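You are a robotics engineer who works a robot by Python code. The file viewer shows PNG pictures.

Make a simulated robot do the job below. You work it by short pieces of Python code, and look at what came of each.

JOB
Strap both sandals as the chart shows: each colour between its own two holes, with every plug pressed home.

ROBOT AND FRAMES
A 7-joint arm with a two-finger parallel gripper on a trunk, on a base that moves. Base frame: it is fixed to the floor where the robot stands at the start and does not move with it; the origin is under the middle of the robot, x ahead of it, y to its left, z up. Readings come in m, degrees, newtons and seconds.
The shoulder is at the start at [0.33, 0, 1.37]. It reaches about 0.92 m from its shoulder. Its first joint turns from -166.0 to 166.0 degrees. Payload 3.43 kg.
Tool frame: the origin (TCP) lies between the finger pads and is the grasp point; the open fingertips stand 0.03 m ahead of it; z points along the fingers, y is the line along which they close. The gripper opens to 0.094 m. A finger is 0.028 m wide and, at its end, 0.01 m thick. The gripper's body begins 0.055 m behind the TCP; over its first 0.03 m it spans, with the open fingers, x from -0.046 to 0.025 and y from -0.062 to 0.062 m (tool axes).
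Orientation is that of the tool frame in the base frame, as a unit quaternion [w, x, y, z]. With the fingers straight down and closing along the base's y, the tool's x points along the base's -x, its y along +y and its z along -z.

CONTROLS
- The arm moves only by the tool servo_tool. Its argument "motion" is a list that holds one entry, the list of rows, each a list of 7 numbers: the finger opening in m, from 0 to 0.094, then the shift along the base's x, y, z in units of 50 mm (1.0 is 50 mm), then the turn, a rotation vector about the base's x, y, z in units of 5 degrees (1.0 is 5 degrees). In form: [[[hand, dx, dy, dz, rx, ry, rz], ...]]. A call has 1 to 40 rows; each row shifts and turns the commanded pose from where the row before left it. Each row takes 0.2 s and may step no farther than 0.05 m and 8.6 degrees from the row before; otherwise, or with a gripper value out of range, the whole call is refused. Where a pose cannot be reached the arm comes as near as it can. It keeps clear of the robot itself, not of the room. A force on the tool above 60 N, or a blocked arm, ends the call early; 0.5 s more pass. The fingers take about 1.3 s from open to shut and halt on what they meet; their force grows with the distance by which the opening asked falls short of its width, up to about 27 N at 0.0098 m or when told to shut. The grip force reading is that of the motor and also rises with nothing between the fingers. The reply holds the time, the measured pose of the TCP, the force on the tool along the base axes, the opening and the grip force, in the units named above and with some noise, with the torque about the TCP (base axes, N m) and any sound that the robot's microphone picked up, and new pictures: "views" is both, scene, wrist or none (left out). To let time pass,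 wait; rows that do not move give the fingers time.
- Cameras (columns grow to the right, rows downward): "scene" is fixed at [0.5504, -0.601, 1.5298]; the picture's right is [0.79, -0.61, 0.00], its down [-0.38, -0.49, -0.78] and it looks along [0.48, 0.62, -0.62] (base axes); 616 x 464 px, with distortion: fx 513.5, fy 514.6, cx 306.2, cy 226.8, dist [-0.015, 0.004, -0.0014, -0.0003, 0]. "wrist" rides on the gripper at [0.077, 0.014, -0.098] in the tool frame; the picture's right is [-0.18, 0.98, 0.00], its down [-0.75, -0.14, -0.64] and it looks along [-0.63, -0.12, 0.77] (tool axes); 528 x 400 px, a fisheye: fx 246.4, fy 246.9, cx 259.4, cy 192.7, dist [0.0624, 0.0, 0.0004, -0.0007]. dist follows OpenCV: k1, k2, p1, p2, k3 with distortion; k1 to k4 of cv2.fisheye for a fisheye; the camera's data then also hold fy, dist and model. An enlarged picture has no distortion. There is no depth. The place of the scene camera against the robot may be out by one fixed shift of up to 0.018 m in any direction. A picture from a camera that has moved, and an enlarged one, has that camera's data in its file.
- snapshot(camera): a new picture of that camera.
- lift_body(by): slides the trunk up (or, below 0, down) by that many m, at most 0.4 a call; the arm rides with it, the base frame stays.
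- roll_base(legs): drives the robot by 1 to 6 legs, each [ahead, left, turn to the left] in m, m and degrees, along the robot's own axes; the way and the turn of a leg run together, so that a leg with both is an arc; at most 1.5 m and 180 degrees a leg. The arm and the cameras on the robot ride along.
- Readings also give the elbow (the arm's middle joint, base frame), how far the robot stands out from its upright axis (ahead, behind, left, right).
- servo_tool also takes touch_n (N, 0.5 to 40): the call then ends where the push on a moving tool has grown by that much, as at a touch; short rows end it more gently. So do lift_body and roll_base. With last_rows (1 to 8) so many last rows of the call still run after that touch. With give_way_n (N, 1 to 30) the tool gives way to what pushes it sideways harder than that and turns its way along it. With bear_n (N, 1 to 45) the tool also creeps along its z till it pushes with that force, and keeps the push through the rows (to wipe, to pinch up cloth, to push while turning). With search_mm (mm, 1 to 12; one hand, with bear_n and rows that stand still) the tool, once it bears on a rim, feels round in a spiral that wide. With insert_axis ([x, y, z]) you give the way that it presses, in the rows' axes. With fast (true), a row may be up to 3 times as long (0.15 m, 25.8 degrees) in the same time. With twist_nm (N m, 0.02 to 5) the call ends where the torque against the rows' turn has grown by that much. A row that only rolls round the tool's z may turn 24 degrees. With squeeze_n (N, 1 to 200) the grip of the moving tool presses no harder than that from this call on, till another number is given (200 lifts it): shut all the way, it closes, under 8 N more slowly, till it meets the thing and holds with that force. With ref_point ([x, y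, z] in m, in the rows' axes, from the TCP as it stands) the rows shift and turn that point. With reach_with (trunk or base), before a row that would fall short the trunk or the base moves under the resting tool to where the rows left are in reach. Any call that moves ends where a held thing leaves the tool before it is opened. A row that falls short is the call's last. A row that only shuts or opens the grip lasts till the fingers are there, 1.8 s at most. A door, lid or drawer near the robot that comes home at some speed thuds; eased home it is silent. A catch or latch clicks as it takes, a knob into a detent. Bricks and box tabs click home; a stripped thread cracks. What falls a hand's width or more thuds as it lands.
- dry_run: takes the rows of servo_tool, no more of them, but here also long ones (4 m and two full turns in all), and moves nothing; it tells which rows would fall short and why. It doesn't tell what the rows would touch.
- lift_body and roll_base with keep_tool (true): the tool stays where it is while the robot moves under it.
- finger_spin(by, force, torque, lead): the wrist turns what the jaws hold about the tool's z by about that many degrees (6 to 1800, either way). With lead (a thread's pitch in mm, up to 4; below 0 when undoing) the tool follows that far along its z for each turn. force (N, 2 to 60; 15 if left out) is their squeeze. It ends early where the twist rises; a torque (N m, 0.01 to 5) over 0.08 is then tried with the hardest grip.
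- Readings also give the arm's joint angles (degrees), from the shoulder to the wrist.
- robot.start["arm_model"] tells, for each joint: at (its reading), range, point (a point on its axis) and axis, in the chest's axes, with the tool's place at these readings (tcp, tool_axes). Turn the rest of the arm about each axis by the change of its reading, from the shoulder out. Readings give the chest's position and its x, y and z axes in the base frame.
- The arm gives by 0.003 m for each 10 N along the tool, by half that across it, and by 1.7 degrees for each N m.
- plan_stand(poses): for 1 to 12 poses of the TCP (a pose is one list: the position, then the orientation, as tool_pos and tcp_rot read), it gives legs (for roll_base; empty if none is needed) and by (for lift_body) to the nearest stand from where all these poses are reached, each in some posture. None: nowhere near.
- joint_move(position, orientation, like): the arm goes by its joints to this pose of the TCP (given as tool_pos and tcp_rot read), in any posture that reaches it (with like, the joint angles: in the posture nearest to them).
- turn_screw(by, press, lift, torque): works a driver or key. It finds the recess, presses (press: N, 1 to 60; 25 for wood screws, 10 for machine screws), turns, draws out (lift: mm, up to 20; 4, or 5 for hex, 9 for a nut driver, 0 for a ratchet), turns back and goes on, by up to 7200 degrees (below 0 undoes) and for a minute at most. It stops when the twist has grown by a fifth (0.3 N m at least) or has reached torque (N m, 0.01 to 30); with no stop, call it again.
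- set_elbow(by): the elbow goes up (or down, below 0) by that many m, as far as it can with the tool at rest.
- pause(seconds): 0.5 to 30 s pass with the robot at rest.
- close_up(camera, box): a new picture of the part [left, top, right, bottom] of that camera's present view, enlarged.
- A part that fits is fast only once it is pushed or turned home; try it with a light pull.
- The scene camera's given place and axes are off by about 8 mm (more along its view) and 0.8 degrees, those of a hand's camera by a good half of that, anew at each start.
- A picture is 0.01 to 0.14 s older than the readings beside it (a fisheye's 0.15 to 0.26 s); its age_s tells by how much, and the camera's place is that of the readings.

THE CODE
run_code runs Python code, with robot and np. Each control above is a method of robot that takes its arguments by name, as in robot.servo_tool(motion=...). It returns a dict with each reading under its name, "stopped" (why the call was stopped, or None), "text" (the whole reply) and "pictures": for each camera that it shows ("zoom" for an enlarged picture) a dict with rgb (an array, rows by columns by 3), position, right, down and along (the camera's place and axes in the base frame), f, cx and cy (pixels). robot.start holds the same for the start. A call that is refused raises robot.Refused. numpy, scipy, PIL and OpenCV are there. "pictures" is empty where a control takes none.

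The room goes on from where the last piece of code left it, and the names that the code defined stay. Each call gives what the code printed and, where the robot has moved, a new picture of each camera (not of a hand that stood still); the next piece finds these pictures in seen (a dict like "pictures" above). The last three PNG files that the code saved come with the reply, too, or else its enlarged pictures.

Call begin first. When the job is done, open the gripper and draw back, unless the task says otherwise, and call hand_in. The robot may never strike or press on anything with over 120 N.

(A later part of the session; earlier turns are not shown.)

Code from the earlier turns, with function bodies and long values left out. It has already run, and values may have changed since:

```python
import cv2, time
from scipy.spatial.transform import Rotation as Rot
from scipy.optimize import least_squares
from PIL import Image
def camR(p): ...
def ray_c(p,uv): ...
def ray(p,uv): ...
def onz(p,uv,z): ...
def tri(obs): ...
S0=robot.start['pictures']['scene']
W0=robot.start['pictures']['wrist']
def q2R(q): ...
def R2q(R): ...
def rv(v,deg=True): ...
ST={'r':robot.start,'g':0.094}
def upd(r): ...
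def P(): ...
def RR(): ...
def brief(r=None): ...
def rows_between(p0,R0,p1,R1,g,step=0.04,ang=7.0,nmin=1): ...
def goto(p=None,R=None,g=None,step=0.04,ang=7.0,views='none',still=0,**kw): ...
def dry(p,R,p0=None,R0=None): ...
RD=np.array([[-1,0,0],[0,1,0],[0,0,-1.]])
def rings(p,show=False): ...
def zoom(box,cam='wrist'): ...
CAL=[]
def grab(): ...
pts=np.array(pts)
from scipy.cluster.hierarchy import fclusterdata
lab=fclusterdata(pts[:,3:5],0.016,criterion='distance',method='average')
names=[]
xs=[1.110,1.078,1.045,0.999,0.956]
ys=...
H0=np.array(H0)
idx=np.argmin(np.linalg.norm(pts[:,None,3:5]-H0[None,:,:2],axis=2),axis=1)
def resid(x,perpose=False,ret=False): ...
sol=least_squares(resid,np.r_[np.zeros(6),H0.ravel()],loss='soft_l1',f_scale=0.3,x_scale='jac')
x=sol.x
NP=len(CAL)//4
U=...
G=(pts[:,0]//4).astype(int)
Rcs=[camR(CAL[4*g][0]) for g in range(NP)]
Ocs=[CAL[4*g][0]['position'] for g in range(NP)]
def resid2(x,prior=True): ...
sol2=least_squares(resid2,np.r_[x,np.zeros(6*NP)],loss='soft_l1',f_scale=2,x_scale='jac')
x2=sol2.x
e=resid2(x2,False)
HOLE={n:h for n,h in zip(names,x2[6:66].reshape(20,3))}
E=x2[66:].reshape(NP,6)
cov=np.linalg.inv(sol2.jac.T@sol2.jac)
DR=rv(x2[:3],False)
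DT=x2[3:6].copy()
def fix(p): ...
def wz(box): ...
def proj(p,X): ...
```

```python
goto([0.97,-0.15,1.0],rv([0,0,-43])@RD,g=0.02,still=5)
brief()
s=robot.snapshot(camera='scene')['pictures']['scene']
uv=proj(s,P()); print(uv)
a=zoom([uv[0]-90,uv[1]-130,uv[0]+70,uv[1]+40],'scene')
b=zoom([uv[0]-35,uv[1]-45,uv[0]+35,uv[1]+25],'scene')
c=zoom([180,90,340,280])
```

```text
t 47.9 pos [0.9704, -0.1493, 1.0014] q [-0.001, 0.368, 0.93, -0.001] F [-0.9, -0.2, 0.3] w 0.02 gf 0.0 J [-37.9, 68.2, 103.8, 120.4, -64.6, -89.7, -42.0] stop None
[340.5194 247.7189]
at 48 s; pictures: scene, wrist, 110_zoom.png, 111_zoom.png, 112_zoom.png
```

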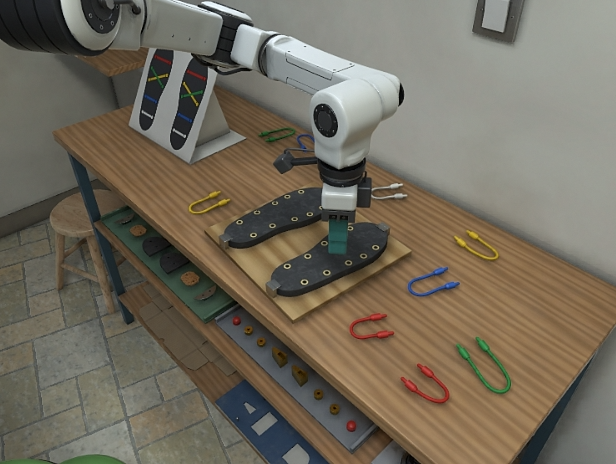

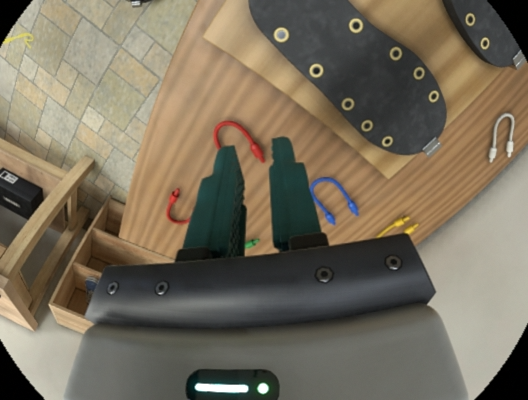

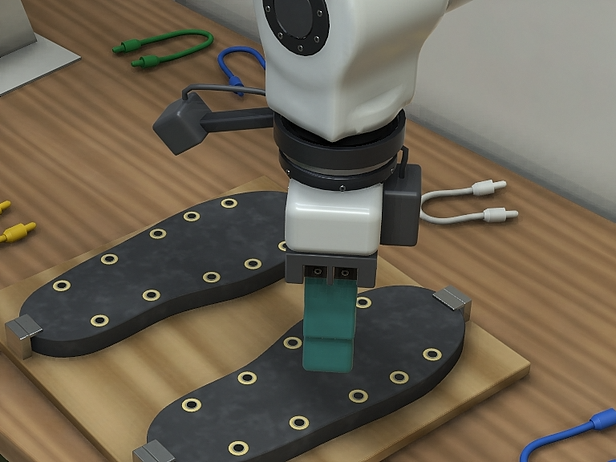

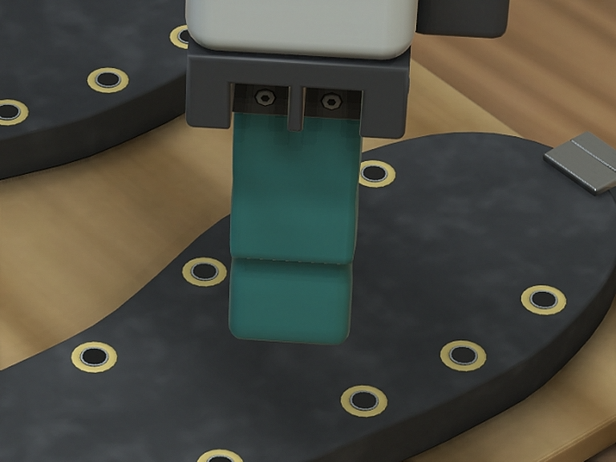

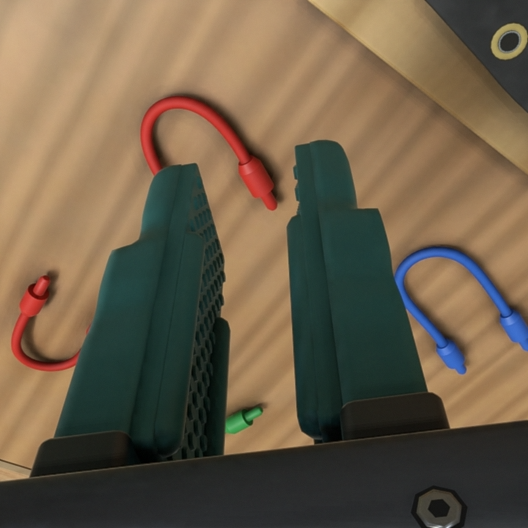

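```python
goto([1.03,-0.2,0.93],RD,g=0.094,still=6)
upd(robot.pause(seconds=0.5))
w=fix(robot.snapshot(camera='wrist')['pictures']['wrist'])
uv=proj(w,[1.005,-0.19,0.83]); print(uv)
A1=wz([uv[0]-70,max(uv[1]-70,0),uv[0]+70,uv[1]+70])
goto([1.01,-0.2,0.93],rv([0,0,-90])@RD,still=2)
upd(robot.pause(seconds=0.5))
w=fix(robot.snapshot(camera='wrist')['pictures']['wrist'])
uv=proj(w,[1.005,-0.19,0.83]); print(uv)
A2=wz([uv[0]-70,max(uv[1]-70,0),uv[0]+70,uv[1]+70])
brief()
```

```text
[265.502   85.7639]
[247.0286 105.3186]
t 54.8 pos [1.0128, -0.1992, 0.9307] q [0.001, 0.708, 0.706, -0.001] F [-0.2, 0.5, -0.8] w 0.094 gf 0.0 J [-25.6, 70.1, 109.9, 103.3, -65.3, -76.4, 5.9] stop None
at 55 s; pictures: scene, wrist, 117_zoom.png, 121_zoom.png
```

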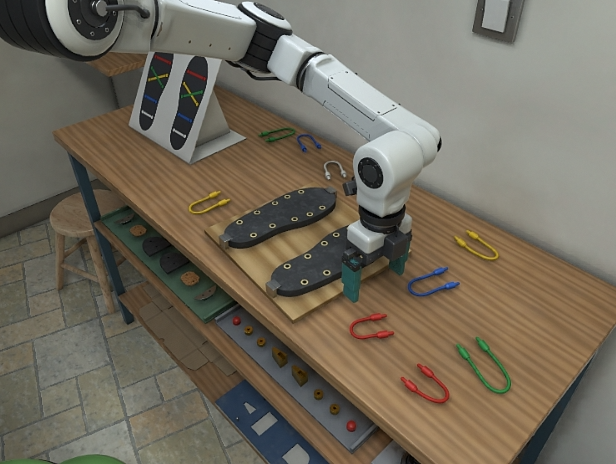

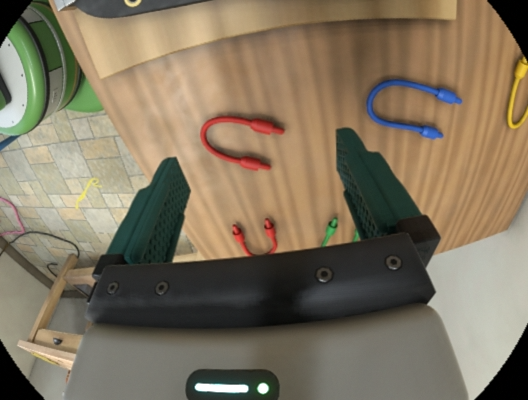

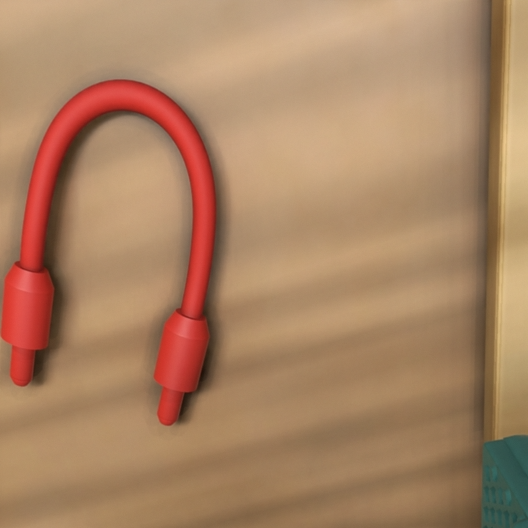

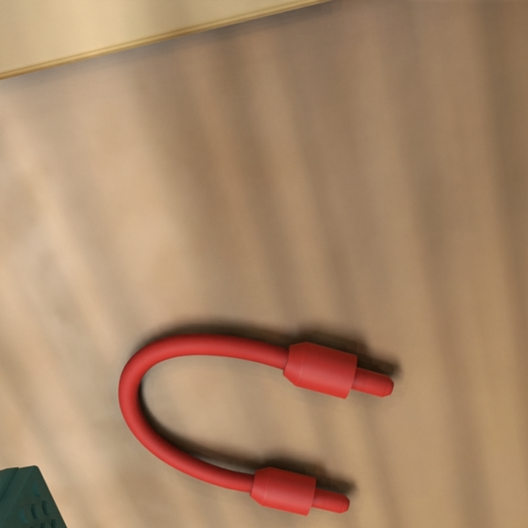

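```python
for nm,a,b in [('tipL',(168,422),(394,387)),('neckL',(193,314),(286,359)),('tipR',(21,383),(349,505)),('neckR',(31,266),(253,482)),('apex',(120,95),(130,392))]:
    print(nm,tri([(A1,a),(A2,b)]))
z=0.829
for nm,a,b in [('bodyw',(356,355),(348,398)),('pinw',(378,374),(374,395)),('cordw',(220,336),(220,357)),('pinlen',(353,378),(394,387)),('bodylen',(353,378),(286,359)),('cyl',(353,378),(302,363))]:
    print(nm,np.linalg.norm(onz(A2,a,z)-onz(A2,b,z)))
cl=onz(A1,[(31,266),(37,210),(48,155),(75,112),(120,95),(165,110),(193,150),(205,205),(202,260),(193,314)],0.827)
print(np.linalg.norm(np.diff(cl,axis=0),axis=1).sum())
```

```text
tipL (array([ 1.0321, -0.2213,  0.8262]), array([0.0005, 0.0005]))
neckL (array([ 1.005 , -0.2076,  0.8275]), array([0.0001, 0.0001]))
tipR (array([ 1.014 , -0.2571,  0.8266]), array([0.0003, 0.0003]))
neckR (array([ 0.9872, -0.244 ,  0.8264]), array([0.0001, 0.0001]))
apex (array([ 0.9586, -0.2134,  0.8185]), array([0.0008, 0.0008]))
bodyw 0.012411796781264212
pinw 0.006132424276706258
cordw 0.005712264532087907
pinlen 0.011498842299746953
bodylen 0.018682900532472957
cyl 0.014320609867016595
0.09938019102010377
at 55 s; pictures: none, as the robot has not moved
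```

```python
UP=np.array([0,0,1.])
def azv(az): return np.array([np.cos(np.radians(az)),np.sin(np.radians(az)),0])
def Rt(az,ph):
    a=azv(az); s,c=np.sin(np.radians(ph)),np.cos(np.radians(ph))
    z=s*a-c*UP; x=c*a+s*UP
    return np.array([x,np.cross(z,x),z]).T
def azph(R=None):
    R=RR() if R is None else R
    y=R[:,1]; a=np.cross(UP,y); a/=np.linalg.norm(a)
    az=np.degrees(np.arctan2(a[1],a[0])); ph=np.degrees(np.arctan2(R[:,2]@a,-R[2,2]))
    az+=360*np.round((ST.get('az',90)-az)/360)
    return az,ph
ST['az']=90
print(azph(),Rt(180,0))
def mkrows(wps,g,step=0.035,ang=7.0,start=None):
    # wps: list of (pos,az,ph)
    if start is None: p0=P(); R0=RR(); az0,ph0=azph()
    else: p0,az0,ph0=start; p0=np.array(p0,float); R0=Rt(az0,ph0)
    rows=[]; pp,Rp=p0,R0
    for p1,az1,ph1 in wps:
        p1=np.array(p1,float)
        n=int(max(1,np.ceil(np.linalg.norm(p1-p0)/step),np.ceil(np.hypot(az1-az0,ph1-ph0)/ang)))
        for i in range(1,n+1):
            t=i/n; p=p0+(p1-p0)*t; R=Rt(az0+(az1-az0)*t,ph0+(ph1-ph0)*t)
            w=Rot.from_matrix(R@Rp.T).as_rotvec(degrees=True)
            rows.append([float(g)]+list(map(float,(p-pp)/0.05))+list(map(float,w/5))); pp,Rp=p,R
        p0,az0,ph0=p1,az1,ph1
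    return rows
def run_rows(rows,**kw):
    while rows:
        r=upd(robot.servo_tool(motion=[rows[:40]],**kw)); rows=rows[40:]
        ST['az']=azph()[0]
        for l in r['text'].split('\n'):
            if any(k in l for k in ('out of reach','sound','heard','click','thud','short')): print('!!',l)
        if r['stopped']: print('STOPPED',r['stopped']); break
        if 'out of reach' in r['text']: break
    return r
def path(wps,g=None,still=0,step=0.035,ang=7.0,**kw):
    if g is not None: ST['g']=g
    rows=mkrows(wps,ST['g'],step,ang)+[[ST['g'],0,0,0,0,0,0]]*still
    r=None
    for i in range(0,len(rows),20):   # chunks keep the unwrapped azimuth valid
        pass
    az_end=wps[-1][1]
    r=run_rows(rows,**kw)
    if not r['stopped'] and 'out of reach' not in r['text']: ST['az']=az_end
    return r
def drypath(wps):
    rows=mkrows(wps,ST['g'],0.08,14)
    r=robot.dry_run(motion=[rows]); print(len(rows),r['text']); return r
AM=robot.start['arm_model']
def FK(q,pts_=False):
    T=np.eye(4); out=[]
    for i in range(7):
        a=np.array(AM['axis'][i]);a/=np.linalg.norm(a);p=np.array(AM['point'][i]); out.append((T@np.r_[p,1])[:3])
        R=rv(a*(q[i]-AM['at'][i])); M=np.eye(4);M[:3,:3]=R;M[:3,3]=p-R@p; T=T@M
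    pos=(T@np.r_[AM['tcp'],1])[:3]; R=T[:3,:3]@np.array(AM['tool_axes']).T
    return (pos,R,np.array(out)) if pts_ else (pos,R)
print(FK(ST['r']['joint angles'])[0]+ST['r']['chest position'],P())
tgt=np.array([0.995,-0.248,0.8267]); Rg=Rt(-27,65)
pg=tgt-Rg@np.array([-0.009,0,0.028])
r=drypath([([1.0,-0.24,0.98],90,0),([1.0,-0.24,0.98],0,30),(pg+[0,0,0.08],-27,65),(pg,-27,65)])
print(r.keys())
```

```text
(np.float64(89.83791901929587), np.float64(-0.1620809807054407)) [[-1.  0. -0.]
 [ 0.  1.  0.]
 [ 0.  0. -1.]]
[ 1.0106 -0.2007  0.9325] [ 1.0128 -0.1992  0.9307]
13 every row is in reach
dict_keys(['stopped', 'text', 'every row is in reach', 'pictures'])
at 55 s; pictures: scene, wrist
```

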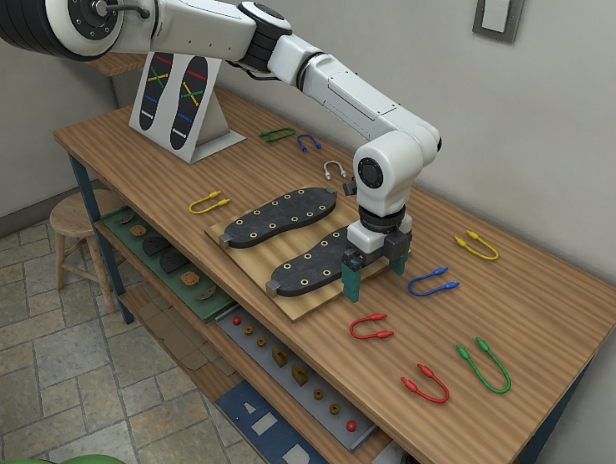

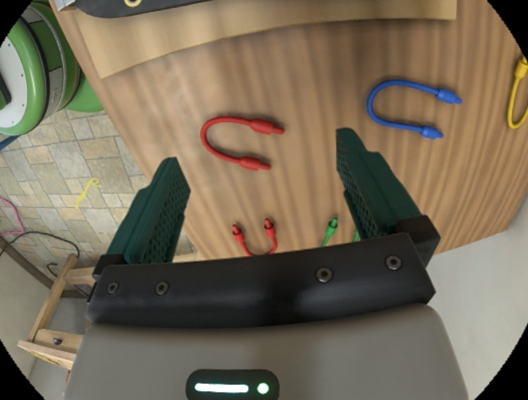

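```python
r=path([([1.0,-0.24,0.98],90,0),([1.0,-0.24,0.98],0,30),(pg+[0,0,0.08],-27,65)],g=0.026,still=2)
print(r['text'])
```

```text
time_s: 59.9
tool_pos: [0.9733, -0.2394, 0.9268]
tcp_rot: [0.125, 0.819, -0.196, 0.524]
wrist_force: [0.0, 0.2, -0.3]
mean force: [-0.08, -0.13, -0.26]
wrist_torque: [0.0, -0.02, -0.01]
gripper_width: 0.0266
grip_force: 0.0
joint angles: [7.4, 76.2, 145.4, 124.3, 7.9, -104.1, 44.5]
elbow: [1.0317, -0.0682, 1.2526]
joints allow a turn about the tool's z of: [130.0, -290.0]
trunk travel left (down, up): [-0.564, 0.046]
robot x, y, heading: [0.3535, 0.0022, -0.2]
stands out: [0.749, 0.45, 0.29, 0.29]
chest position: [0.6831, 0.0006, 1.3696]
chest axes: [[1.0, 0.0006, -0.0002], [-0.0006, 1.0, 0.0], [0.0002, 0.0, 1.0]]
at 60 s; pictures: scene, wrist
```

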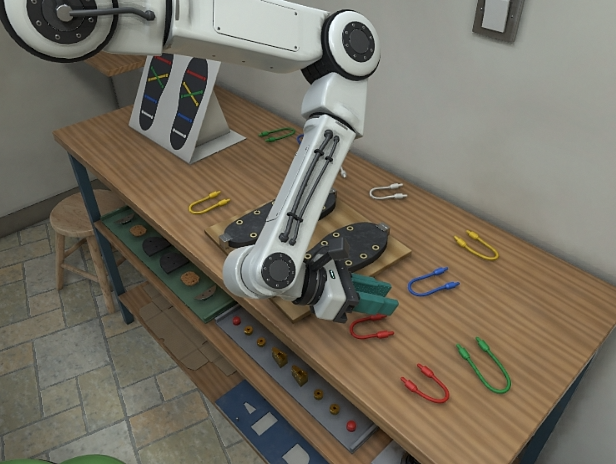

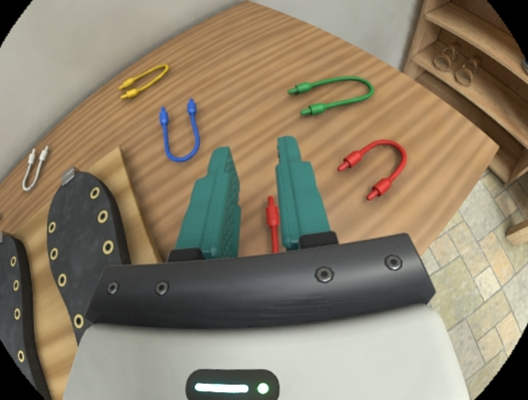

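```python
r=path([(pg+[0,0,0.02],-27,65)],still=3,step=0.02)
brief()
Z=wz([205,100,315,210])
print(proj(Z,[[1.014,-0.2571,0.8266],[0.9872,-0.244,0.8264]]))
a=zoom([280,270,420,375],'scene')
```

```text
t 61.4 pos [0.9767, -0.2391, 0.8678] q [0.125, 0.819, -0.196, 0.524] F [-0.9, 0.2, -0.6] w 0.0266 gf 0.0 J [-4.3, 64.6, 143.7, 115.9, 20.7, -95.8, 55.7] stop None
[[264.7068 327.464 ]
 [284.1127 498.6379]]
at 61 s; pictures: scene, wrist, 128_zoom.png, 129_zoom.png
```

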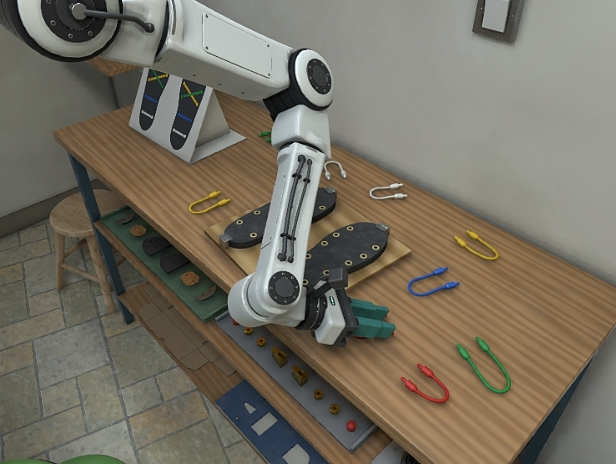

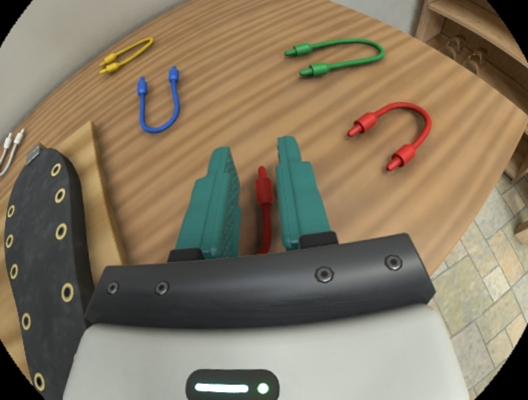

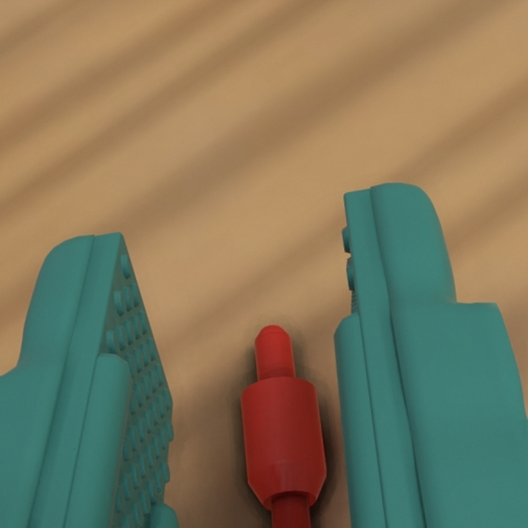

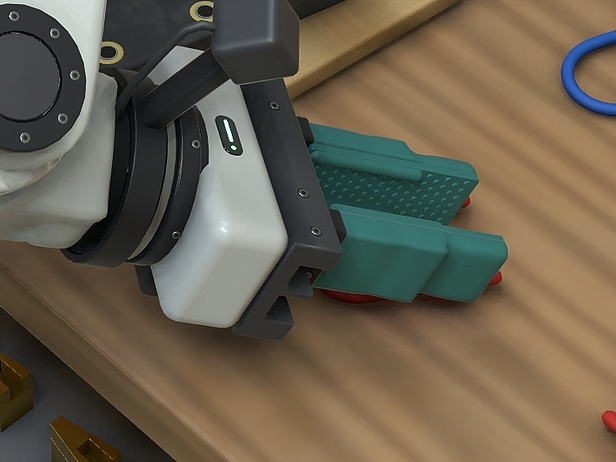

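```python
from scipy.spatial import ConvexHull
def cmask(rgb,col):
    im=cv2.GaussianBlur(rgb,(0,0),0.8); h,s,v=[c.astype(int) for c in cv2.split(cv2.cvtColor(im,cv2.COLOR_RGB2HSV))]
    if col=='red': m=((h<6)|(h>172))&(s>125)&(v>35)
    elif col=='yellow': m=(h>=19)&(h<=32)&(s>175)&(v>55)
    elif col=='green': m=(h>=45)&(h<=76)&(s>100)&(v>25)
    elif col=='blue': m=(h>=103)&(h<=122)&(s>120)&(v>40)
    elif col=='white': m=(s<45)&(v>WV[0])
    elif col=='finger': m=(h>=78)&(h<=98)&(s>70)
    return cv2.morphologyEx(m.astype(np.uint8),cv2.MORPH_OPEN,np.ones((3,3),np.uint8))
WV=[105]
def edgepts(p,col):
    m=cmask(p['rgb'],col); f=cv2.dilate(cmask(p['rgb'],'finger'),np.ones((9,9),np.uint8))
    cs,_=cv2.findContours(m,cv2.RETR_LIST,cv2.CHAIN_APPROX_NONE)
    cs=[c[:,0] for c in cs if len(c)>30]
    if not cs: return np.zeros((0,2))
    e=np.vstack(cs); H,W=m.shape
    ok=(e[:,0]>1)&(e[:,1]>1)&(e[:,0]<W-2)&(e[:,1]<H-2)&(f[e[:,1],e[:,0]]==0)
    return e[ok].astype(float)
DIM=dict(Rb=0.0062,Lc=0.014,Lb=0.0185,Rn=0.004,Rp=0.003,Lp=0.0115,ch=0.002,Rt=0.0015)
TH=np.linspace(0,2*np.pi,28,endpoint=False)
def polys(p,S,a,D=None):
    D=D or DIM
    u=np.cross(a,[0.3,0.5,0.81]);u/=np.linalg.norm(u);v=np.cross(a,u)
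    circ=np.outer(np.cos(TH),u)+np.outer(np.sin(TH),v)
    out=[]
    for prof in ([(0,D['Rb']),(-D['Lc'],D['Rb']),(-D['Lb'],D['Rn'])],[(0,D['Rp']),(D['Lp']-D['ch'],D['Rp']),(D['Lp'],D['Rt'])],[(-D['Lb'],0.00285),(-D['Lb']-0.004,0.00285)]):
        X=np.vstack([S+a*s+circ*r for s,r in prof]); out.append(ConvexHull(proj(p,X)))
    return out
def sdist(p,e,S,a,D=None):
    return np.min([np.max(e@h.equations[:,:2].T+h.equations[:,2],axis=1) for h in polys(p,S,a,D)],axis=0)+0.5
def fitplug(views,col,S,a,zfix=None,horiz=False,gates=(25,12,6,4),prior=None):
    S=np.array(S,float);a=np.array(a,float);a/=np.linalg.norm(a)
    Es=[edgepts(p,col) for p in views]
    for gate in gates:
        sel=[]
        for p,e in zip(views,Es):
            d=sdist(p,e,S,a); n0=proj(p,S-a*(DIM['Lb']+0.001)); n1=proj(p,S); dirn=(n1-n0)
            keep=(abs(d)<gate)
            if np.linalg.norm(dirn)>20: keep&=((e-n0)@dirn>-0.1*dirn@dirn)
            sel.append(e[keep])
        u=np.cross(a,UP if abs(a[2])<0.9 else [1,0,0]);u/=np.linalg.norm(u);v=np.cross(a,u)
        def un(x):
            aa=a+u*x[3]*0.05+v*x[4]*0.05; return S+x[:3]*0.001,aa/np.linalg.norm(aa)
        def f(x):
            SS,aa=un(x); r=[sdist(p,e,SS,aa) for p,e in zip(views,sel)]
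            ex=[x*0.05]
            if zfix is not None: ex.append(np.ones(100)*(SS[2]-zfix)*5000)
            if horiz: ex.append(np.ones(100)*aa[2]*50)
            if prior is not None: ex.append(prior(SS,aa))
            return np.concatenate(r+ex)
        s=least_squares(f,np.zeros(5),loss='soft_l1',f_scale=1.0,diff_step=None,x_scale=1.0,max_nfev=40)
        S,a=un(s.x)
    n=sum(len(e) for e in sel)
    return S,a,(n,float(np.sqrt(np.mean(s.fun[:n]**2))) if n else -1),sel
def drawplug(p,S,a,name,extra=[],im=None):
    im=p['rgb'].copy() if im is None else im
    for h in polys(p,S,a)[:2]: cv2.polylines(im,[np.round(h.points[h.vertices]*8).astype(np.int32)],True,(255,0,255),1,cv2.LINE_AA,3)
    for X in extra:
        u=proj(p,X); cv2.drawMarker(im,(int(round(u[0])),int(round(u[1]))),(0,255,255),cv2.MARKER_CROSS,12,1)
    if name: Image.fromarray(im).save(name)
    return im
a0=azv(-26); S0_=np.array([1.014,-0.2571,0.8266])-a0*0.0115
res=[fitplug([p],'red',S0_,a0,zfix=0.8266,horiz=True) for p in (A1,A2,Z)]
for r in res: print(r[:3])
keys=list(DIM)
def f(x):
    D=dict(zip(keys,x[:8]*0.001)); out=[]
    for i,p in enumerate((A1,A2,Z)):
        y=x[8+3*i:11+3*i]; out.append(sdist(p,res[i][3][0],np.array([y[0]*0.001,y[1]*0.001,0.8266]),azv(y[2]),D))
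    return np.concatenate(out)
x0=np.r_[[DIM[k]*1000 for k in keys],np.ravel([[r[0][0]*1000,r[0][1]*1000,np.degrees(np.arctan2(r[1][1],r[1][0]))] for r in res])]
s=least_squares(f,x0,loss='soft_l1'); print(dict(zip(keys,s.x[:8].round(2))),s.x[8:],np.sqrt(np.mean(s.fun**2)))
DIM.update(dict(zip(keys,s.x[:8]*0.001)))
Sp,ap,q,_=fitplug([Z],'red',S0_,a0,zfix=0.8266,horiz=True); print(Sp,ap,q)
drawplug(Z,Sp,ap,'a.png');
print(fitplug([Z],'red',S0_,a0)[:3])
```

```text
(array([ 1.0034, -0.252 ,  0.8266]), array([ 0.8959, -0.4442,  0.0005]), (268, 1.1497884910901703))
(array([ 1.0033, -0.2523,  0.8266]), array([ 0.9005, -0.4348,  0.0007]), (233, 0.8368228255006253))
(array([ 1.0025, -0.2525,  0.8266]), array([ 0.8948, -0.4465,  0.0023]), (419, 1.6493548783829446))
{'Rb': np.float64(5.89), 'Lc': np.float64(14.11), 'Lb': np.float64(18.0), 'Rn': np.float64(4.02), 'Rp': np.float64(2.88), 'Lp': np.float64(11.58), 'ch': np.float64(1.97), 'Rt': np.float64(1.86)} [1003.2505 -251.9128  -26.3665 1003.0977 -252.2169  -25.886  1002.3064 -252.382   -26.4622] 0.4943933182874977
[ 1.0023 -0.2524  0.8266] [ 0.8953 -0.4454 -0.0001] (415, 0.5838595589579431)
(array([ 1.0021, -0.2523,  0.827 ]), array([ 0.8956, -0.4447, -0.0068]), (415, 0.5748669653921813))
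at 61 s; pictures: a.png
```

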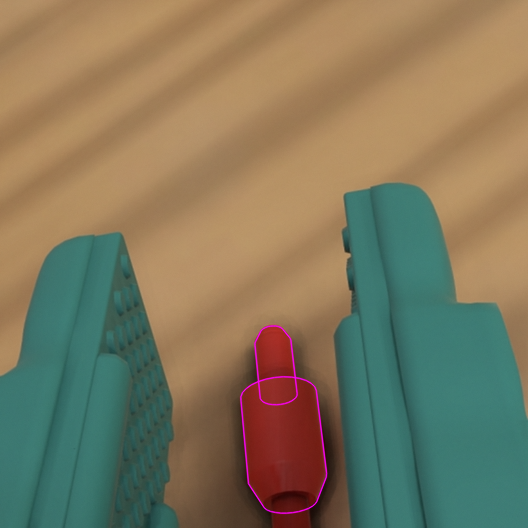

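```python
def T(v): return P()+RR()@np.array(v,float)
def inT(X): return RR().T@(np.array(X)-P())
w2=ST['r']['gripper_width']/2
cs=[T([sx*0.014,sy*w2,0.03]) for sx in(1,-1) for sy in (1,-1)]
print(proj(Z,cs))
drawplug(Z,Sp,ap,'a.png',cs)
C1=np.array([-0.014,0,0.03]); C2=np.array([0.014,0,0.03])
azp=np.degrees(np.arctan2(ap[1],ap[0])); Rg=Rt(azp,65)
c1=Sp-ap*0.008; c1[2]=0.8205+0.005
r=path([(c1-Rg@C1,azp,65)],still=2,step=0.01); brief(); print(T(C1),c1)
r=run_rows([[ST['g'],0,0,-0.001/0.05,0,0,0]]*9,touch_n=2.5); brief(); print(T(C1))
Z=wz([205,100,315,210])
```

```text
[[327.4323 193.0818]
 [116.8345 229.5431]
 [357.8026 375.5723]
 [170.0298 404.3413]]
t 62.3 pos [0.9752, -0.2395, 0.8507] q [0.125, 0.82, -0.196, 0.524] F [-0.4, 0.0, 0.8] w 0.0266 gf 0.1 J [-3.9, 62.7, 144.3, 112.8, 21.7, -94.6, 54.8] stop None
[ 0.9942 -0.2491  0.8254] [ 0.9951 -0.2488  0.8255]
STOPPED stopped in row 8: the force on the tool changed by as much as was asked; the commanded pose now lies on the row's line, as far along as the tool got
t 64.4 pos [0.9759, -0.238, 0.8456] q [0.125, 0.819, -0.196, 0.524] F [-0.1, 0.9, 1.0] w 0.0265 gf 0.0 J [-3.9, 62.2, 144.7, 111.7, 22.1, -94.2, 54.3] stop stopped in row 8: the force on the tool changed by as much as was asked; the commanded pose now lies on the row's line, as far along as the tool got
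[ 0.995  -0.2477  0.8203]
at 64 s; pictures: scene, wrist, a.png
```

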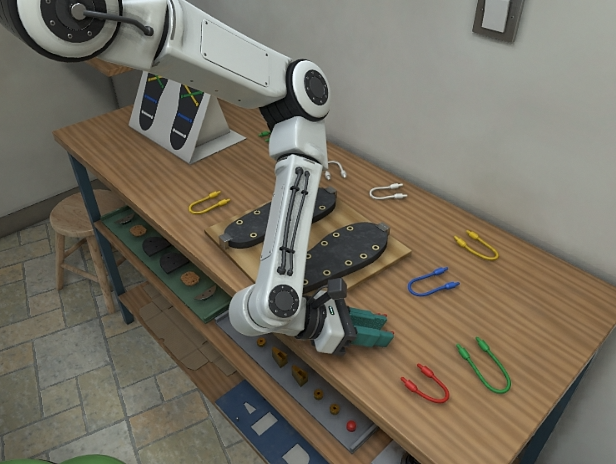

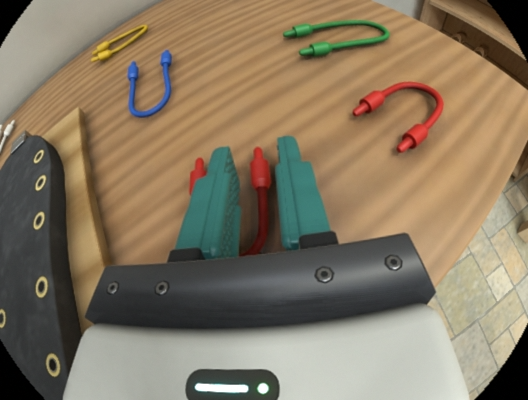

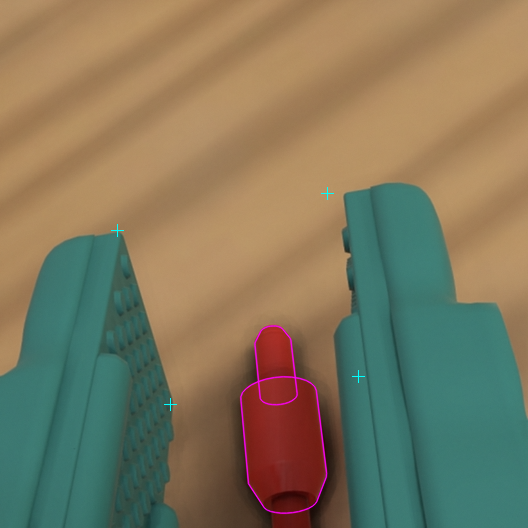

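```python
Sp,ap,q,_=fitplug([Z],'red',Sp,ap,zfix=0.8264,horiz=True); print(Sp,ap,q,inT(Sp))
r=run_rows([[ST['g'],0,0,0.0006/0.05,0,0,0]]); 
ST['g']=0.0
r=run_rows([[0,0,0,0,0,0,0]]*3); brief()
Z=wz([215,115,295,195]); Sp,ap,q,_=fitplug([Z],'red',Sp,ap); print(q,inT(Sp),RR().T@ap)
i1=drawplug(Z,Sp,ap,None)
St,at=inT(Sp),RR().T@ap
r=run_rows([[0,0,0,0.1,0,0,0]]*6+[[0]*7]*3); brief()
Z=wz([215,115,295,195]); Sp,ap,q,_=fitplug([Z],'red',T(St),RR()@at); print(q,inT(Sp),RR().T@ap)
i2=drawplug(Z,Sp,ap,None)
Image.fromarray(np.hstack([i1,i2])).save('a.png')
Image.fromarray(zoom([320,280,420,355],'scene')['rgb']).save('b.png')
```

```text
[ 1.0019 -0.252   0.8264] [ 0.8953 -0.4456 -0.0015] (455, 0.6586188515789384) [-0.0051  0.0007  0.0348]
t 66.3 pos [0.9761, -0.2387, 0.8455] q [0.125, 0.82, -0.196, 0.523] F [0.7, 0.2, 0.8] w 0.0105 gf 27.4 J [-3.9, 62.2, 144.6, 111.8, 22.0, -94.1, 54.4] stop None
(318, 0.8281773849422734) [-0.0047  0.0004  0.0353] [0.431  0.0038 0.9023]
t 68.2 pos [0.9757, -0.2376, 0.8749] q [0.125, 0.82, -0.196, 0.523] F [1.2, -0.3, -0.2] w 0.0105 gf 27.5 J [-4.7, 65.3, 143.6, 117.3, 20.4, -96.3, 56.1] stop None
(294, 1.0766765582170672) [-0.0082  0.0012  0.0406] [0.4638 0.0142 0.8859]
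at 68 s; pictures: scene, wrist, a.png, b.png
```

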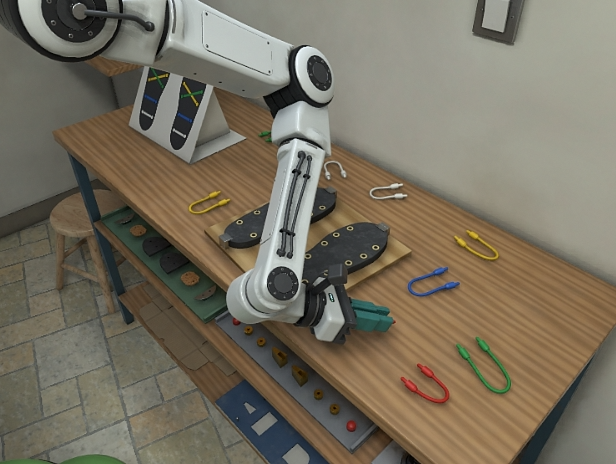

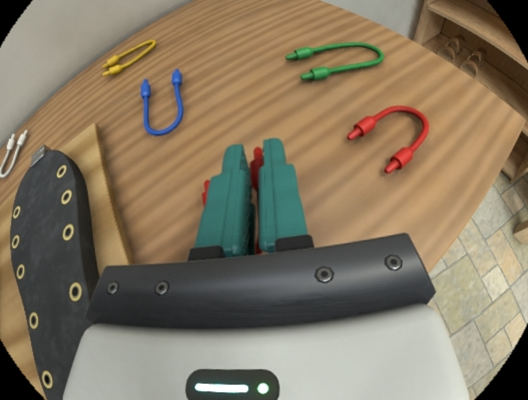

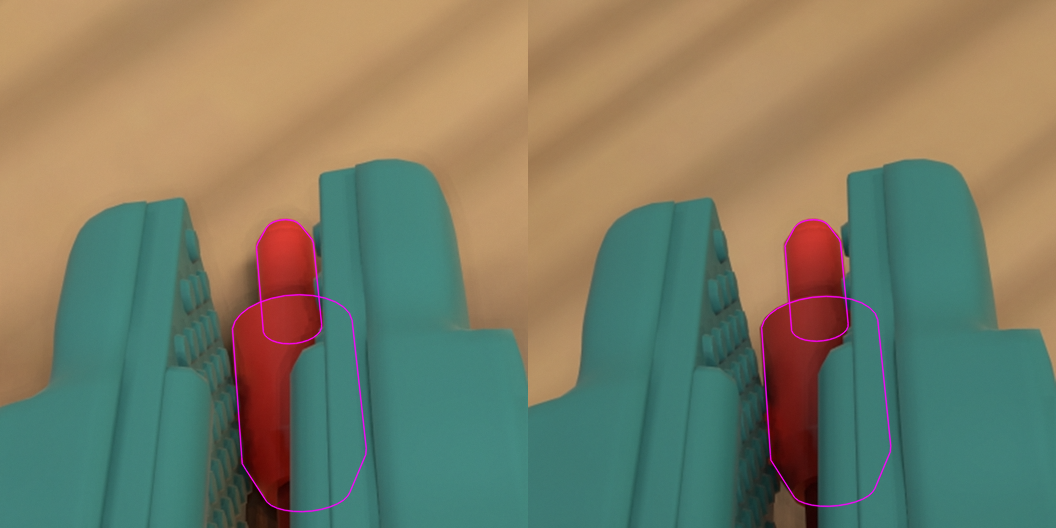

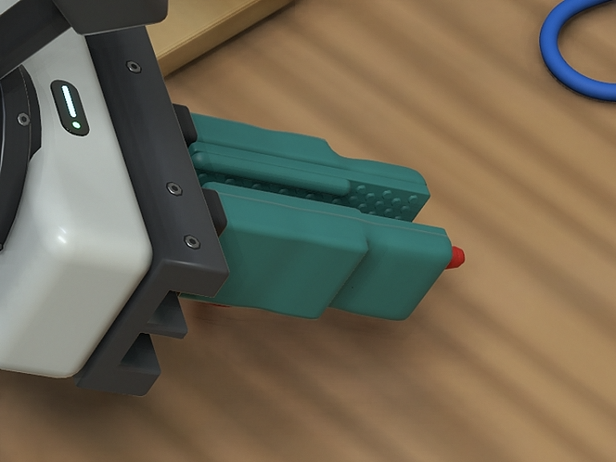

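```python
wps=[(P()+[0,0,0.1],-26,65),([1.03,-0.2,1.0],0,10),([1.05,-0.16,1.0],90,-10),([1.08,-0.12,0.98],180,-25)]
drypath(wps)
r=path(wps,still=3); brief()
upd(robot.pause(seconds=1))
s=robot.snapshot(camera='scene')['pictures']['scene']
uv=proj(s,T([0,0,0.02])); print(uv)
Image.fromarray(zoom([uv[0]-55,uv[1]-45,uv[0]+55,uv[1]+40],'scene')['rgb']).save('b.png')
Z=wz([150,70,350,270]);Image.fromarray(Z['rgb']).save('a.png')
```

```text
21 every row is in reach
t 77.4 pos [1.079, -0.1195, 0.9804] q [0.218, -0.003, 0.976, 0.0] F [-1.1, 0.6, 0.0] w 0.0104 gf 26.5 J [-53.6, 43.4, 93.4, 121.6, -24.8, -96.9, -56.4] stop None
[378.6555 229.2005]
at 78 s; pictures: scene, wrist, b.png, a.png
```

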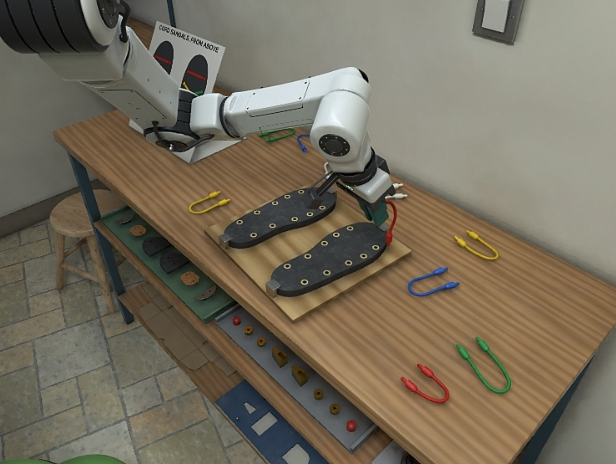

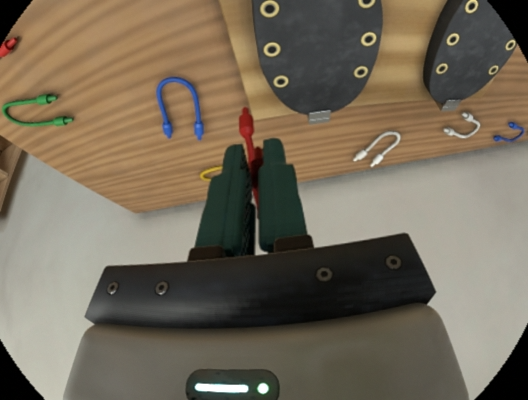

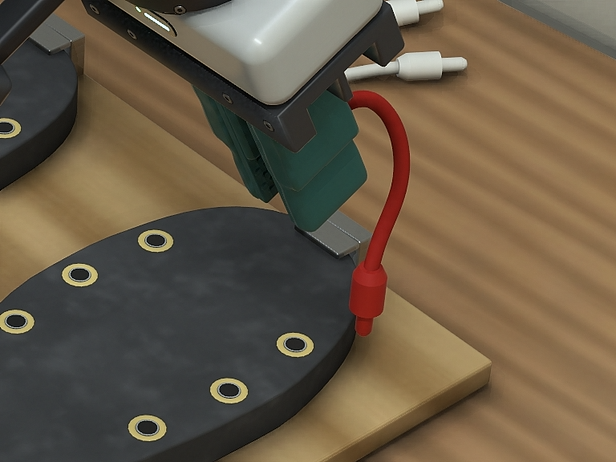

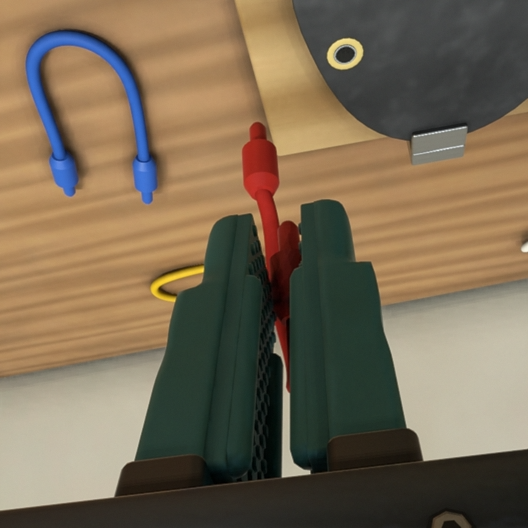

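```python
zs=[zoom(b,'scene') for b in ([225,180,345,270],[265,220,385,310])]
obs=[]
Hs=np.array([HOLE[n] for n in names])
for p in zs:
    for r in rings(p):
        X=onz(p,r[:2],0.853); obs.append((p,r[:2],X))
print(len(obs))
Xs=np.array([o[2] for o in obs]); 
best=None
for dx in np.arange(-0.02,0.021,0.004):
  for dy in np.arange(-0.02,0.021,0.004):
    d=np.linalg.norm(Xs[:,None,:2]+[dx,dy]-Hs[None,:,:2],axis=2); c=np.minimum(d.min(1),0.01).mean()
    if best is None or c<best[0]: best=(c,dx,dy,d.argmin(1),d.min(1))
print(best)
def fixs(p,x=None):
    x=SX if x is None else x
    p=dict(p); R=camR(p)@rv(x[:3]); p['position']=p['position']+x[3:]*0.001
    p['right'],p['down'],p['along']=R.T; return p
def f(x): return np.r_[np.ravel([proj(fixs(o[0],x),Hs[k])-o[1] for o,k in zip(obs,best[3])])/0.3,x[:3]/0.8,x[3:]/10]
s=least_squares(f,np.zeros(6),loss='soft_l1'); SX=s.x; print(SX,np.sqrt(np.mean(s.fun[:-6]**2))*0.3)
def sz(X,h=40):
    s=fixs(S0); uv=proj(s,X); return fixs(zoom([max(uv[0]-h*1.33,0),max(uv[1]-h,0),min(uv[0]+h*1.33,616),min(uv[1]+h,464)],'scene'))
def wzat(X,h=50):
    w=dict(W0); Rw=RR()@RW; w['position']=P()+RR()@PW; w['right'],w['down'],w['along']=Rw.T
    uv=proj(w,X); u=np.clip(uv[0],h,528-h); v=np.clip(uv[1],h,400-h)
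    return wz([u-h,v-h,u+h,v+h])
w=fix(robot.snapshot(camera='wrist')['pictures']['wrist']); RW=RR().T@camR(w); PW=inT(w['position']); print(RW,PW)
Zs=sz(T([0,0,0.03]),40)
Image.fromarray(Zs['rgb']).save('b.png')
Z=wzat(T([0,0,0.05]),50); Image.fromarray(Z['rgb']).save('a.png')
```

```text
25
(np.float64(0.008813765629517686), np.float64(-0.02), np.float64(0.02), array([14, 13,  7,  4,  6,  3,  4,  2,  1,  3,  0,  2,  1,  0, 14, 13, 14, 12, 13, 11, 10,  7,  6,  5,  3]), array([0.0519, 0.0517, 0.0476, 0.0019, 0.0352, 0.0037, 0.0567, 0.0183, 0.0279, 0.0567, 0.0226, 0.0568, 0.0569, 0.0568, 0.0032, 0.0079, 0.0519,
       0.0228, 0.0517, 0.0324, 0.0269, 0.0476, 0.0353, 0.0396, 0.0037]))
[  10.7437   -3.2154   -6.3803   42.3708   22.4332 -241.2325] 53.48155073023352
[[-0.1853 -0.7555 -0.6285]
 [ 0.9827 -0.143  -0.1178]
 [-0.0009 -0.6394  0.769 ]] [ 0.0774  0.0149 -0.0953]
at 78 s; pictures: b.png, a.png
```

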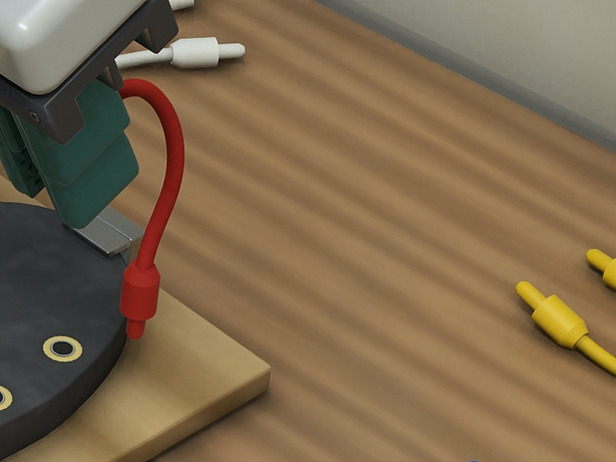

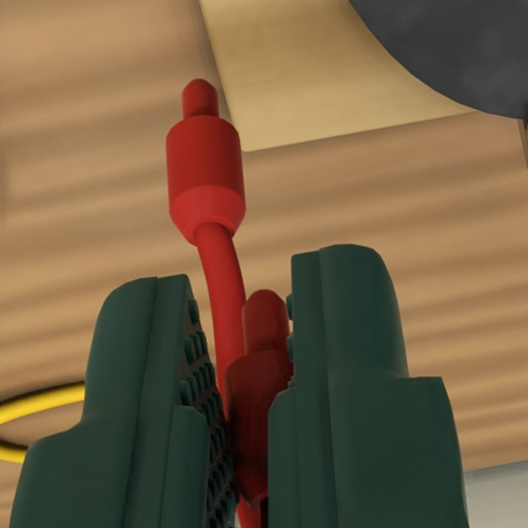

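```python
print(Xs[:,:2].round(3).tolist())
best=None
for dx in np.arange(-0.08,0.081,0.003):
  for dy in np.arange(-0.08,0.081,0.003):
    d=np.linalg.norm(Xs[:,None,:2]+[dx,dy]-Hs[None,:,:2],axis=2); c=np.minimum(d.min(1),0.01).mean()
    if best is None or c<best[0]: best=(c,dx,dy,d.argmin(1),d.min(1))
print(best)
print({k:v for k,v in zs[0].items() if k!='rgb'})
s=least_squares(f,np.zeros(6),loss='soft_l1'); SX=s.x; print(SX,np.sqrt(np.mean(s.fun[:-6]**2))*0.3)
```

```text
[[0.971, -0.0], [1.02, -0.002], [1.072, 0.009], [0.972, 0.12], [1.109, 0.015], [1.021, 0.121], [0.972, 0.175], [1.072, 0.111], [1.109, 0.104], [1.021, 0.181], [1.146, 0.106], [1.073, 0.185], [1.109, 0.188], [1.146, 0.185], [0.971, -0.055], [1.02, -0.061], [0.971, -0.0], [1.071, -0.066], [1.02, -0.002], [1.108, -0.069], [1.145, -0.065], [1.072, 0.009], [1.109, 0.015], [1.145, 0.013], [1.021, 0.121]]
(np.float64(0.0029982075912458927), np.float64(-0.02299999999999995), np.float64(-0.03199999999999996), array([14, 13, 12,  9, 11,  8,  4,  7,  6,  3,  5,  2,  1,  0, 19, 18, 14, 17, 13, 16, 15, 12, 11, 10,  8]), array([0.0034, 0.0019, 0.0003, 0.0039, 0.001 , 0.0032, 0.005 , 0.0027, 0.0029, 0.0047, 0.0037, 0.0047, 0.0052, 0.0056, 0.0041, 0.003 , 0.0033,
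       0.0024, 0.0019, 0.0025, 0.003 , 0.0002, 0.0011, 0.0022, 0.0032]))
{'position': array([ 0.5504, -0.601 ,  1.5298]), 'right': array([ 0.7893, -0.6141,  0.    ]), 'down': array([-0.3811, -0.4899, -0.784 ]), 'along': array([ 0.4815,  0.6188, -0.6207]), 'f': 2635.3, 'cx': 416.8, 'cy': 240.1, 'age_s': 0.087}
[ -0.1796  -0.502   -0.0922  -0.3144 -19.0844 -15.7067] 0.09609622841682758
at 78 s; pictures: none, as the robot has not moved
```

```python
Zs=sz(T([0,0,0.04]),40)
Z=wzat(T([0,0,0.05]),50)
tip,res=tri([(Z,(198,82)),(fixs(Zs,np.zeros(6)),(0,0))])
ims=Zs['rgb'].copy()
m=cmask(Zs['rgb'],'red'); ys_,xs_=np.nonzero(m); k=ys_.argmax(); uv=(xs_[ys_>=ys_.max()-1].mean(),ys_.max()-2)
tip,res=tri([(Z,(198,84)),(Zs,uv)]); print(tip,res)
SB,aB,q,_=fitplug([Z,Zs],'red',tip+UP*0.0115,-UP); print(SB,aB,q)
print(fitplug([Z],'red',tip+UP*0.0115,-UP)[:3])
print('held',T(St),RR()@at)
drawplug(Zs,SB,aB,'b.png',[T(C2+[0,-0.015,0]),T(C1+[0,-0.015,0])]); drawplug(Z,SB,aB,'a.png');
```

```text
[ 1.1164 -0.1294  0.8838] [0.0004 0.0004]
[ 1.1162 -0.1295  0.8959] [ 0.0209 -0.0018 -0.9998] (518, 1.152484957961717)
(array([ 1.1206, -0.1303,  0.8916]), array([-0.0073, -0.0006, -1.    ]), (349, 0.5938822567450539))
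held [ 1.0983 -0.1189  0.9504] [-0.0061  0.0024 -1.    ]
at 78 s; pictures: b.png, a.png
```

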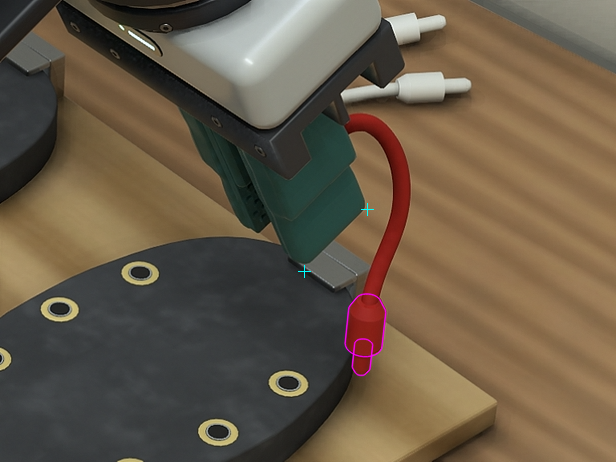

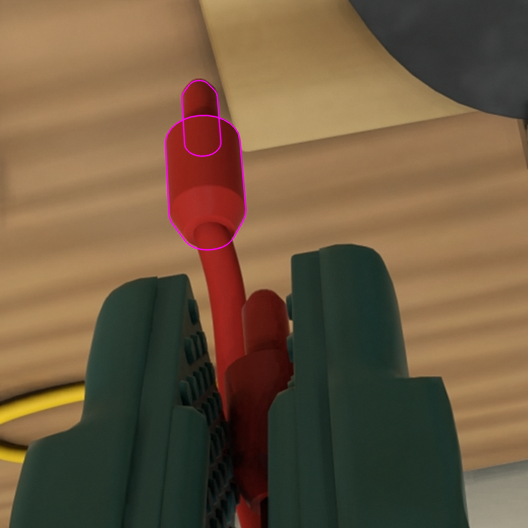

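```python
def shift(d,step=0.01,still=0,**kw):
    d=np.array(d,float); n=int(max(1,np.ceil(np.linalg.norm(d)/step)))
    return run_rows([[ST['g']]+list(map(float,d/n/0.05))+[0,0,0]]*n+[[ST['g'],0,0,0,0,0,0]]*still,**kw)
def wait(t=0.6): return upd(robot.pause(seconds=t))
def holes_off(p,near=None):
    # offset (seen - mapped) of the eyelets in a view
    o=[]
    for r in rings(p):
        X=onz(p,r[:2],0.8533); d=np.linalg.norm(Hs-X,axis=1); k=d.argmin()
        if d[k]<0.006: o.append((names[k],X-Hs[k]))
    return o
def look2(col,S,a,extra=[],show=True,hs=30,hw=40,**kw):
    Zs=sz(S,hs); Z=wzat(S,hw)
    S,a,q,_=fitplug([Z,Zs],col,S,a,gates=(40,20,10,5),**kw)
    if show:
        i1=drawplug(Z,S,a,None,extra); i2=drawplug(Zs,S,a,None,extra)
        im=np.zeros((528,528+i2.shape[1],3),np.uint8); im[:i1.shape[0],:i1.shape[1]]=i1; im[:i2.shape[0],528:]=i2
        Image.fromarray(im).save(show if isinstance(show,str) else 'a.png')
    return S,a,q,Z,Zs
h=HOLE['Rr1']; tipB=SB+aB*DIM['Lp']
d=h+[0,0,0.006]-tipB; p0=P()
shift([d[0],d[1],0],0.006); shift([0,0,d[2]],0.006); wait(2)
SB,aB,q,Z,Zs=look2('red',SB+P()-p0,aB,[h]); tipB=SB+aB*DIM['Lp']
print(tipB-h,aB,q,holes_off(Z),holes_off(Zs))
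```

```text
[-0.      0.0004  0.0056] [ 0.0172 -0.0067 -0.9998] (647, 1.1238327884441681) [] [('Rr3', array([ 0.0001, -0.0001,  0.    ])), ('Rr2', array([ 0.0001, -0.0001, -0.    ])), ('Rl1', array([-0., -0., -0.]))]
at 83 s; pictures: scene, wrist, a.png
```

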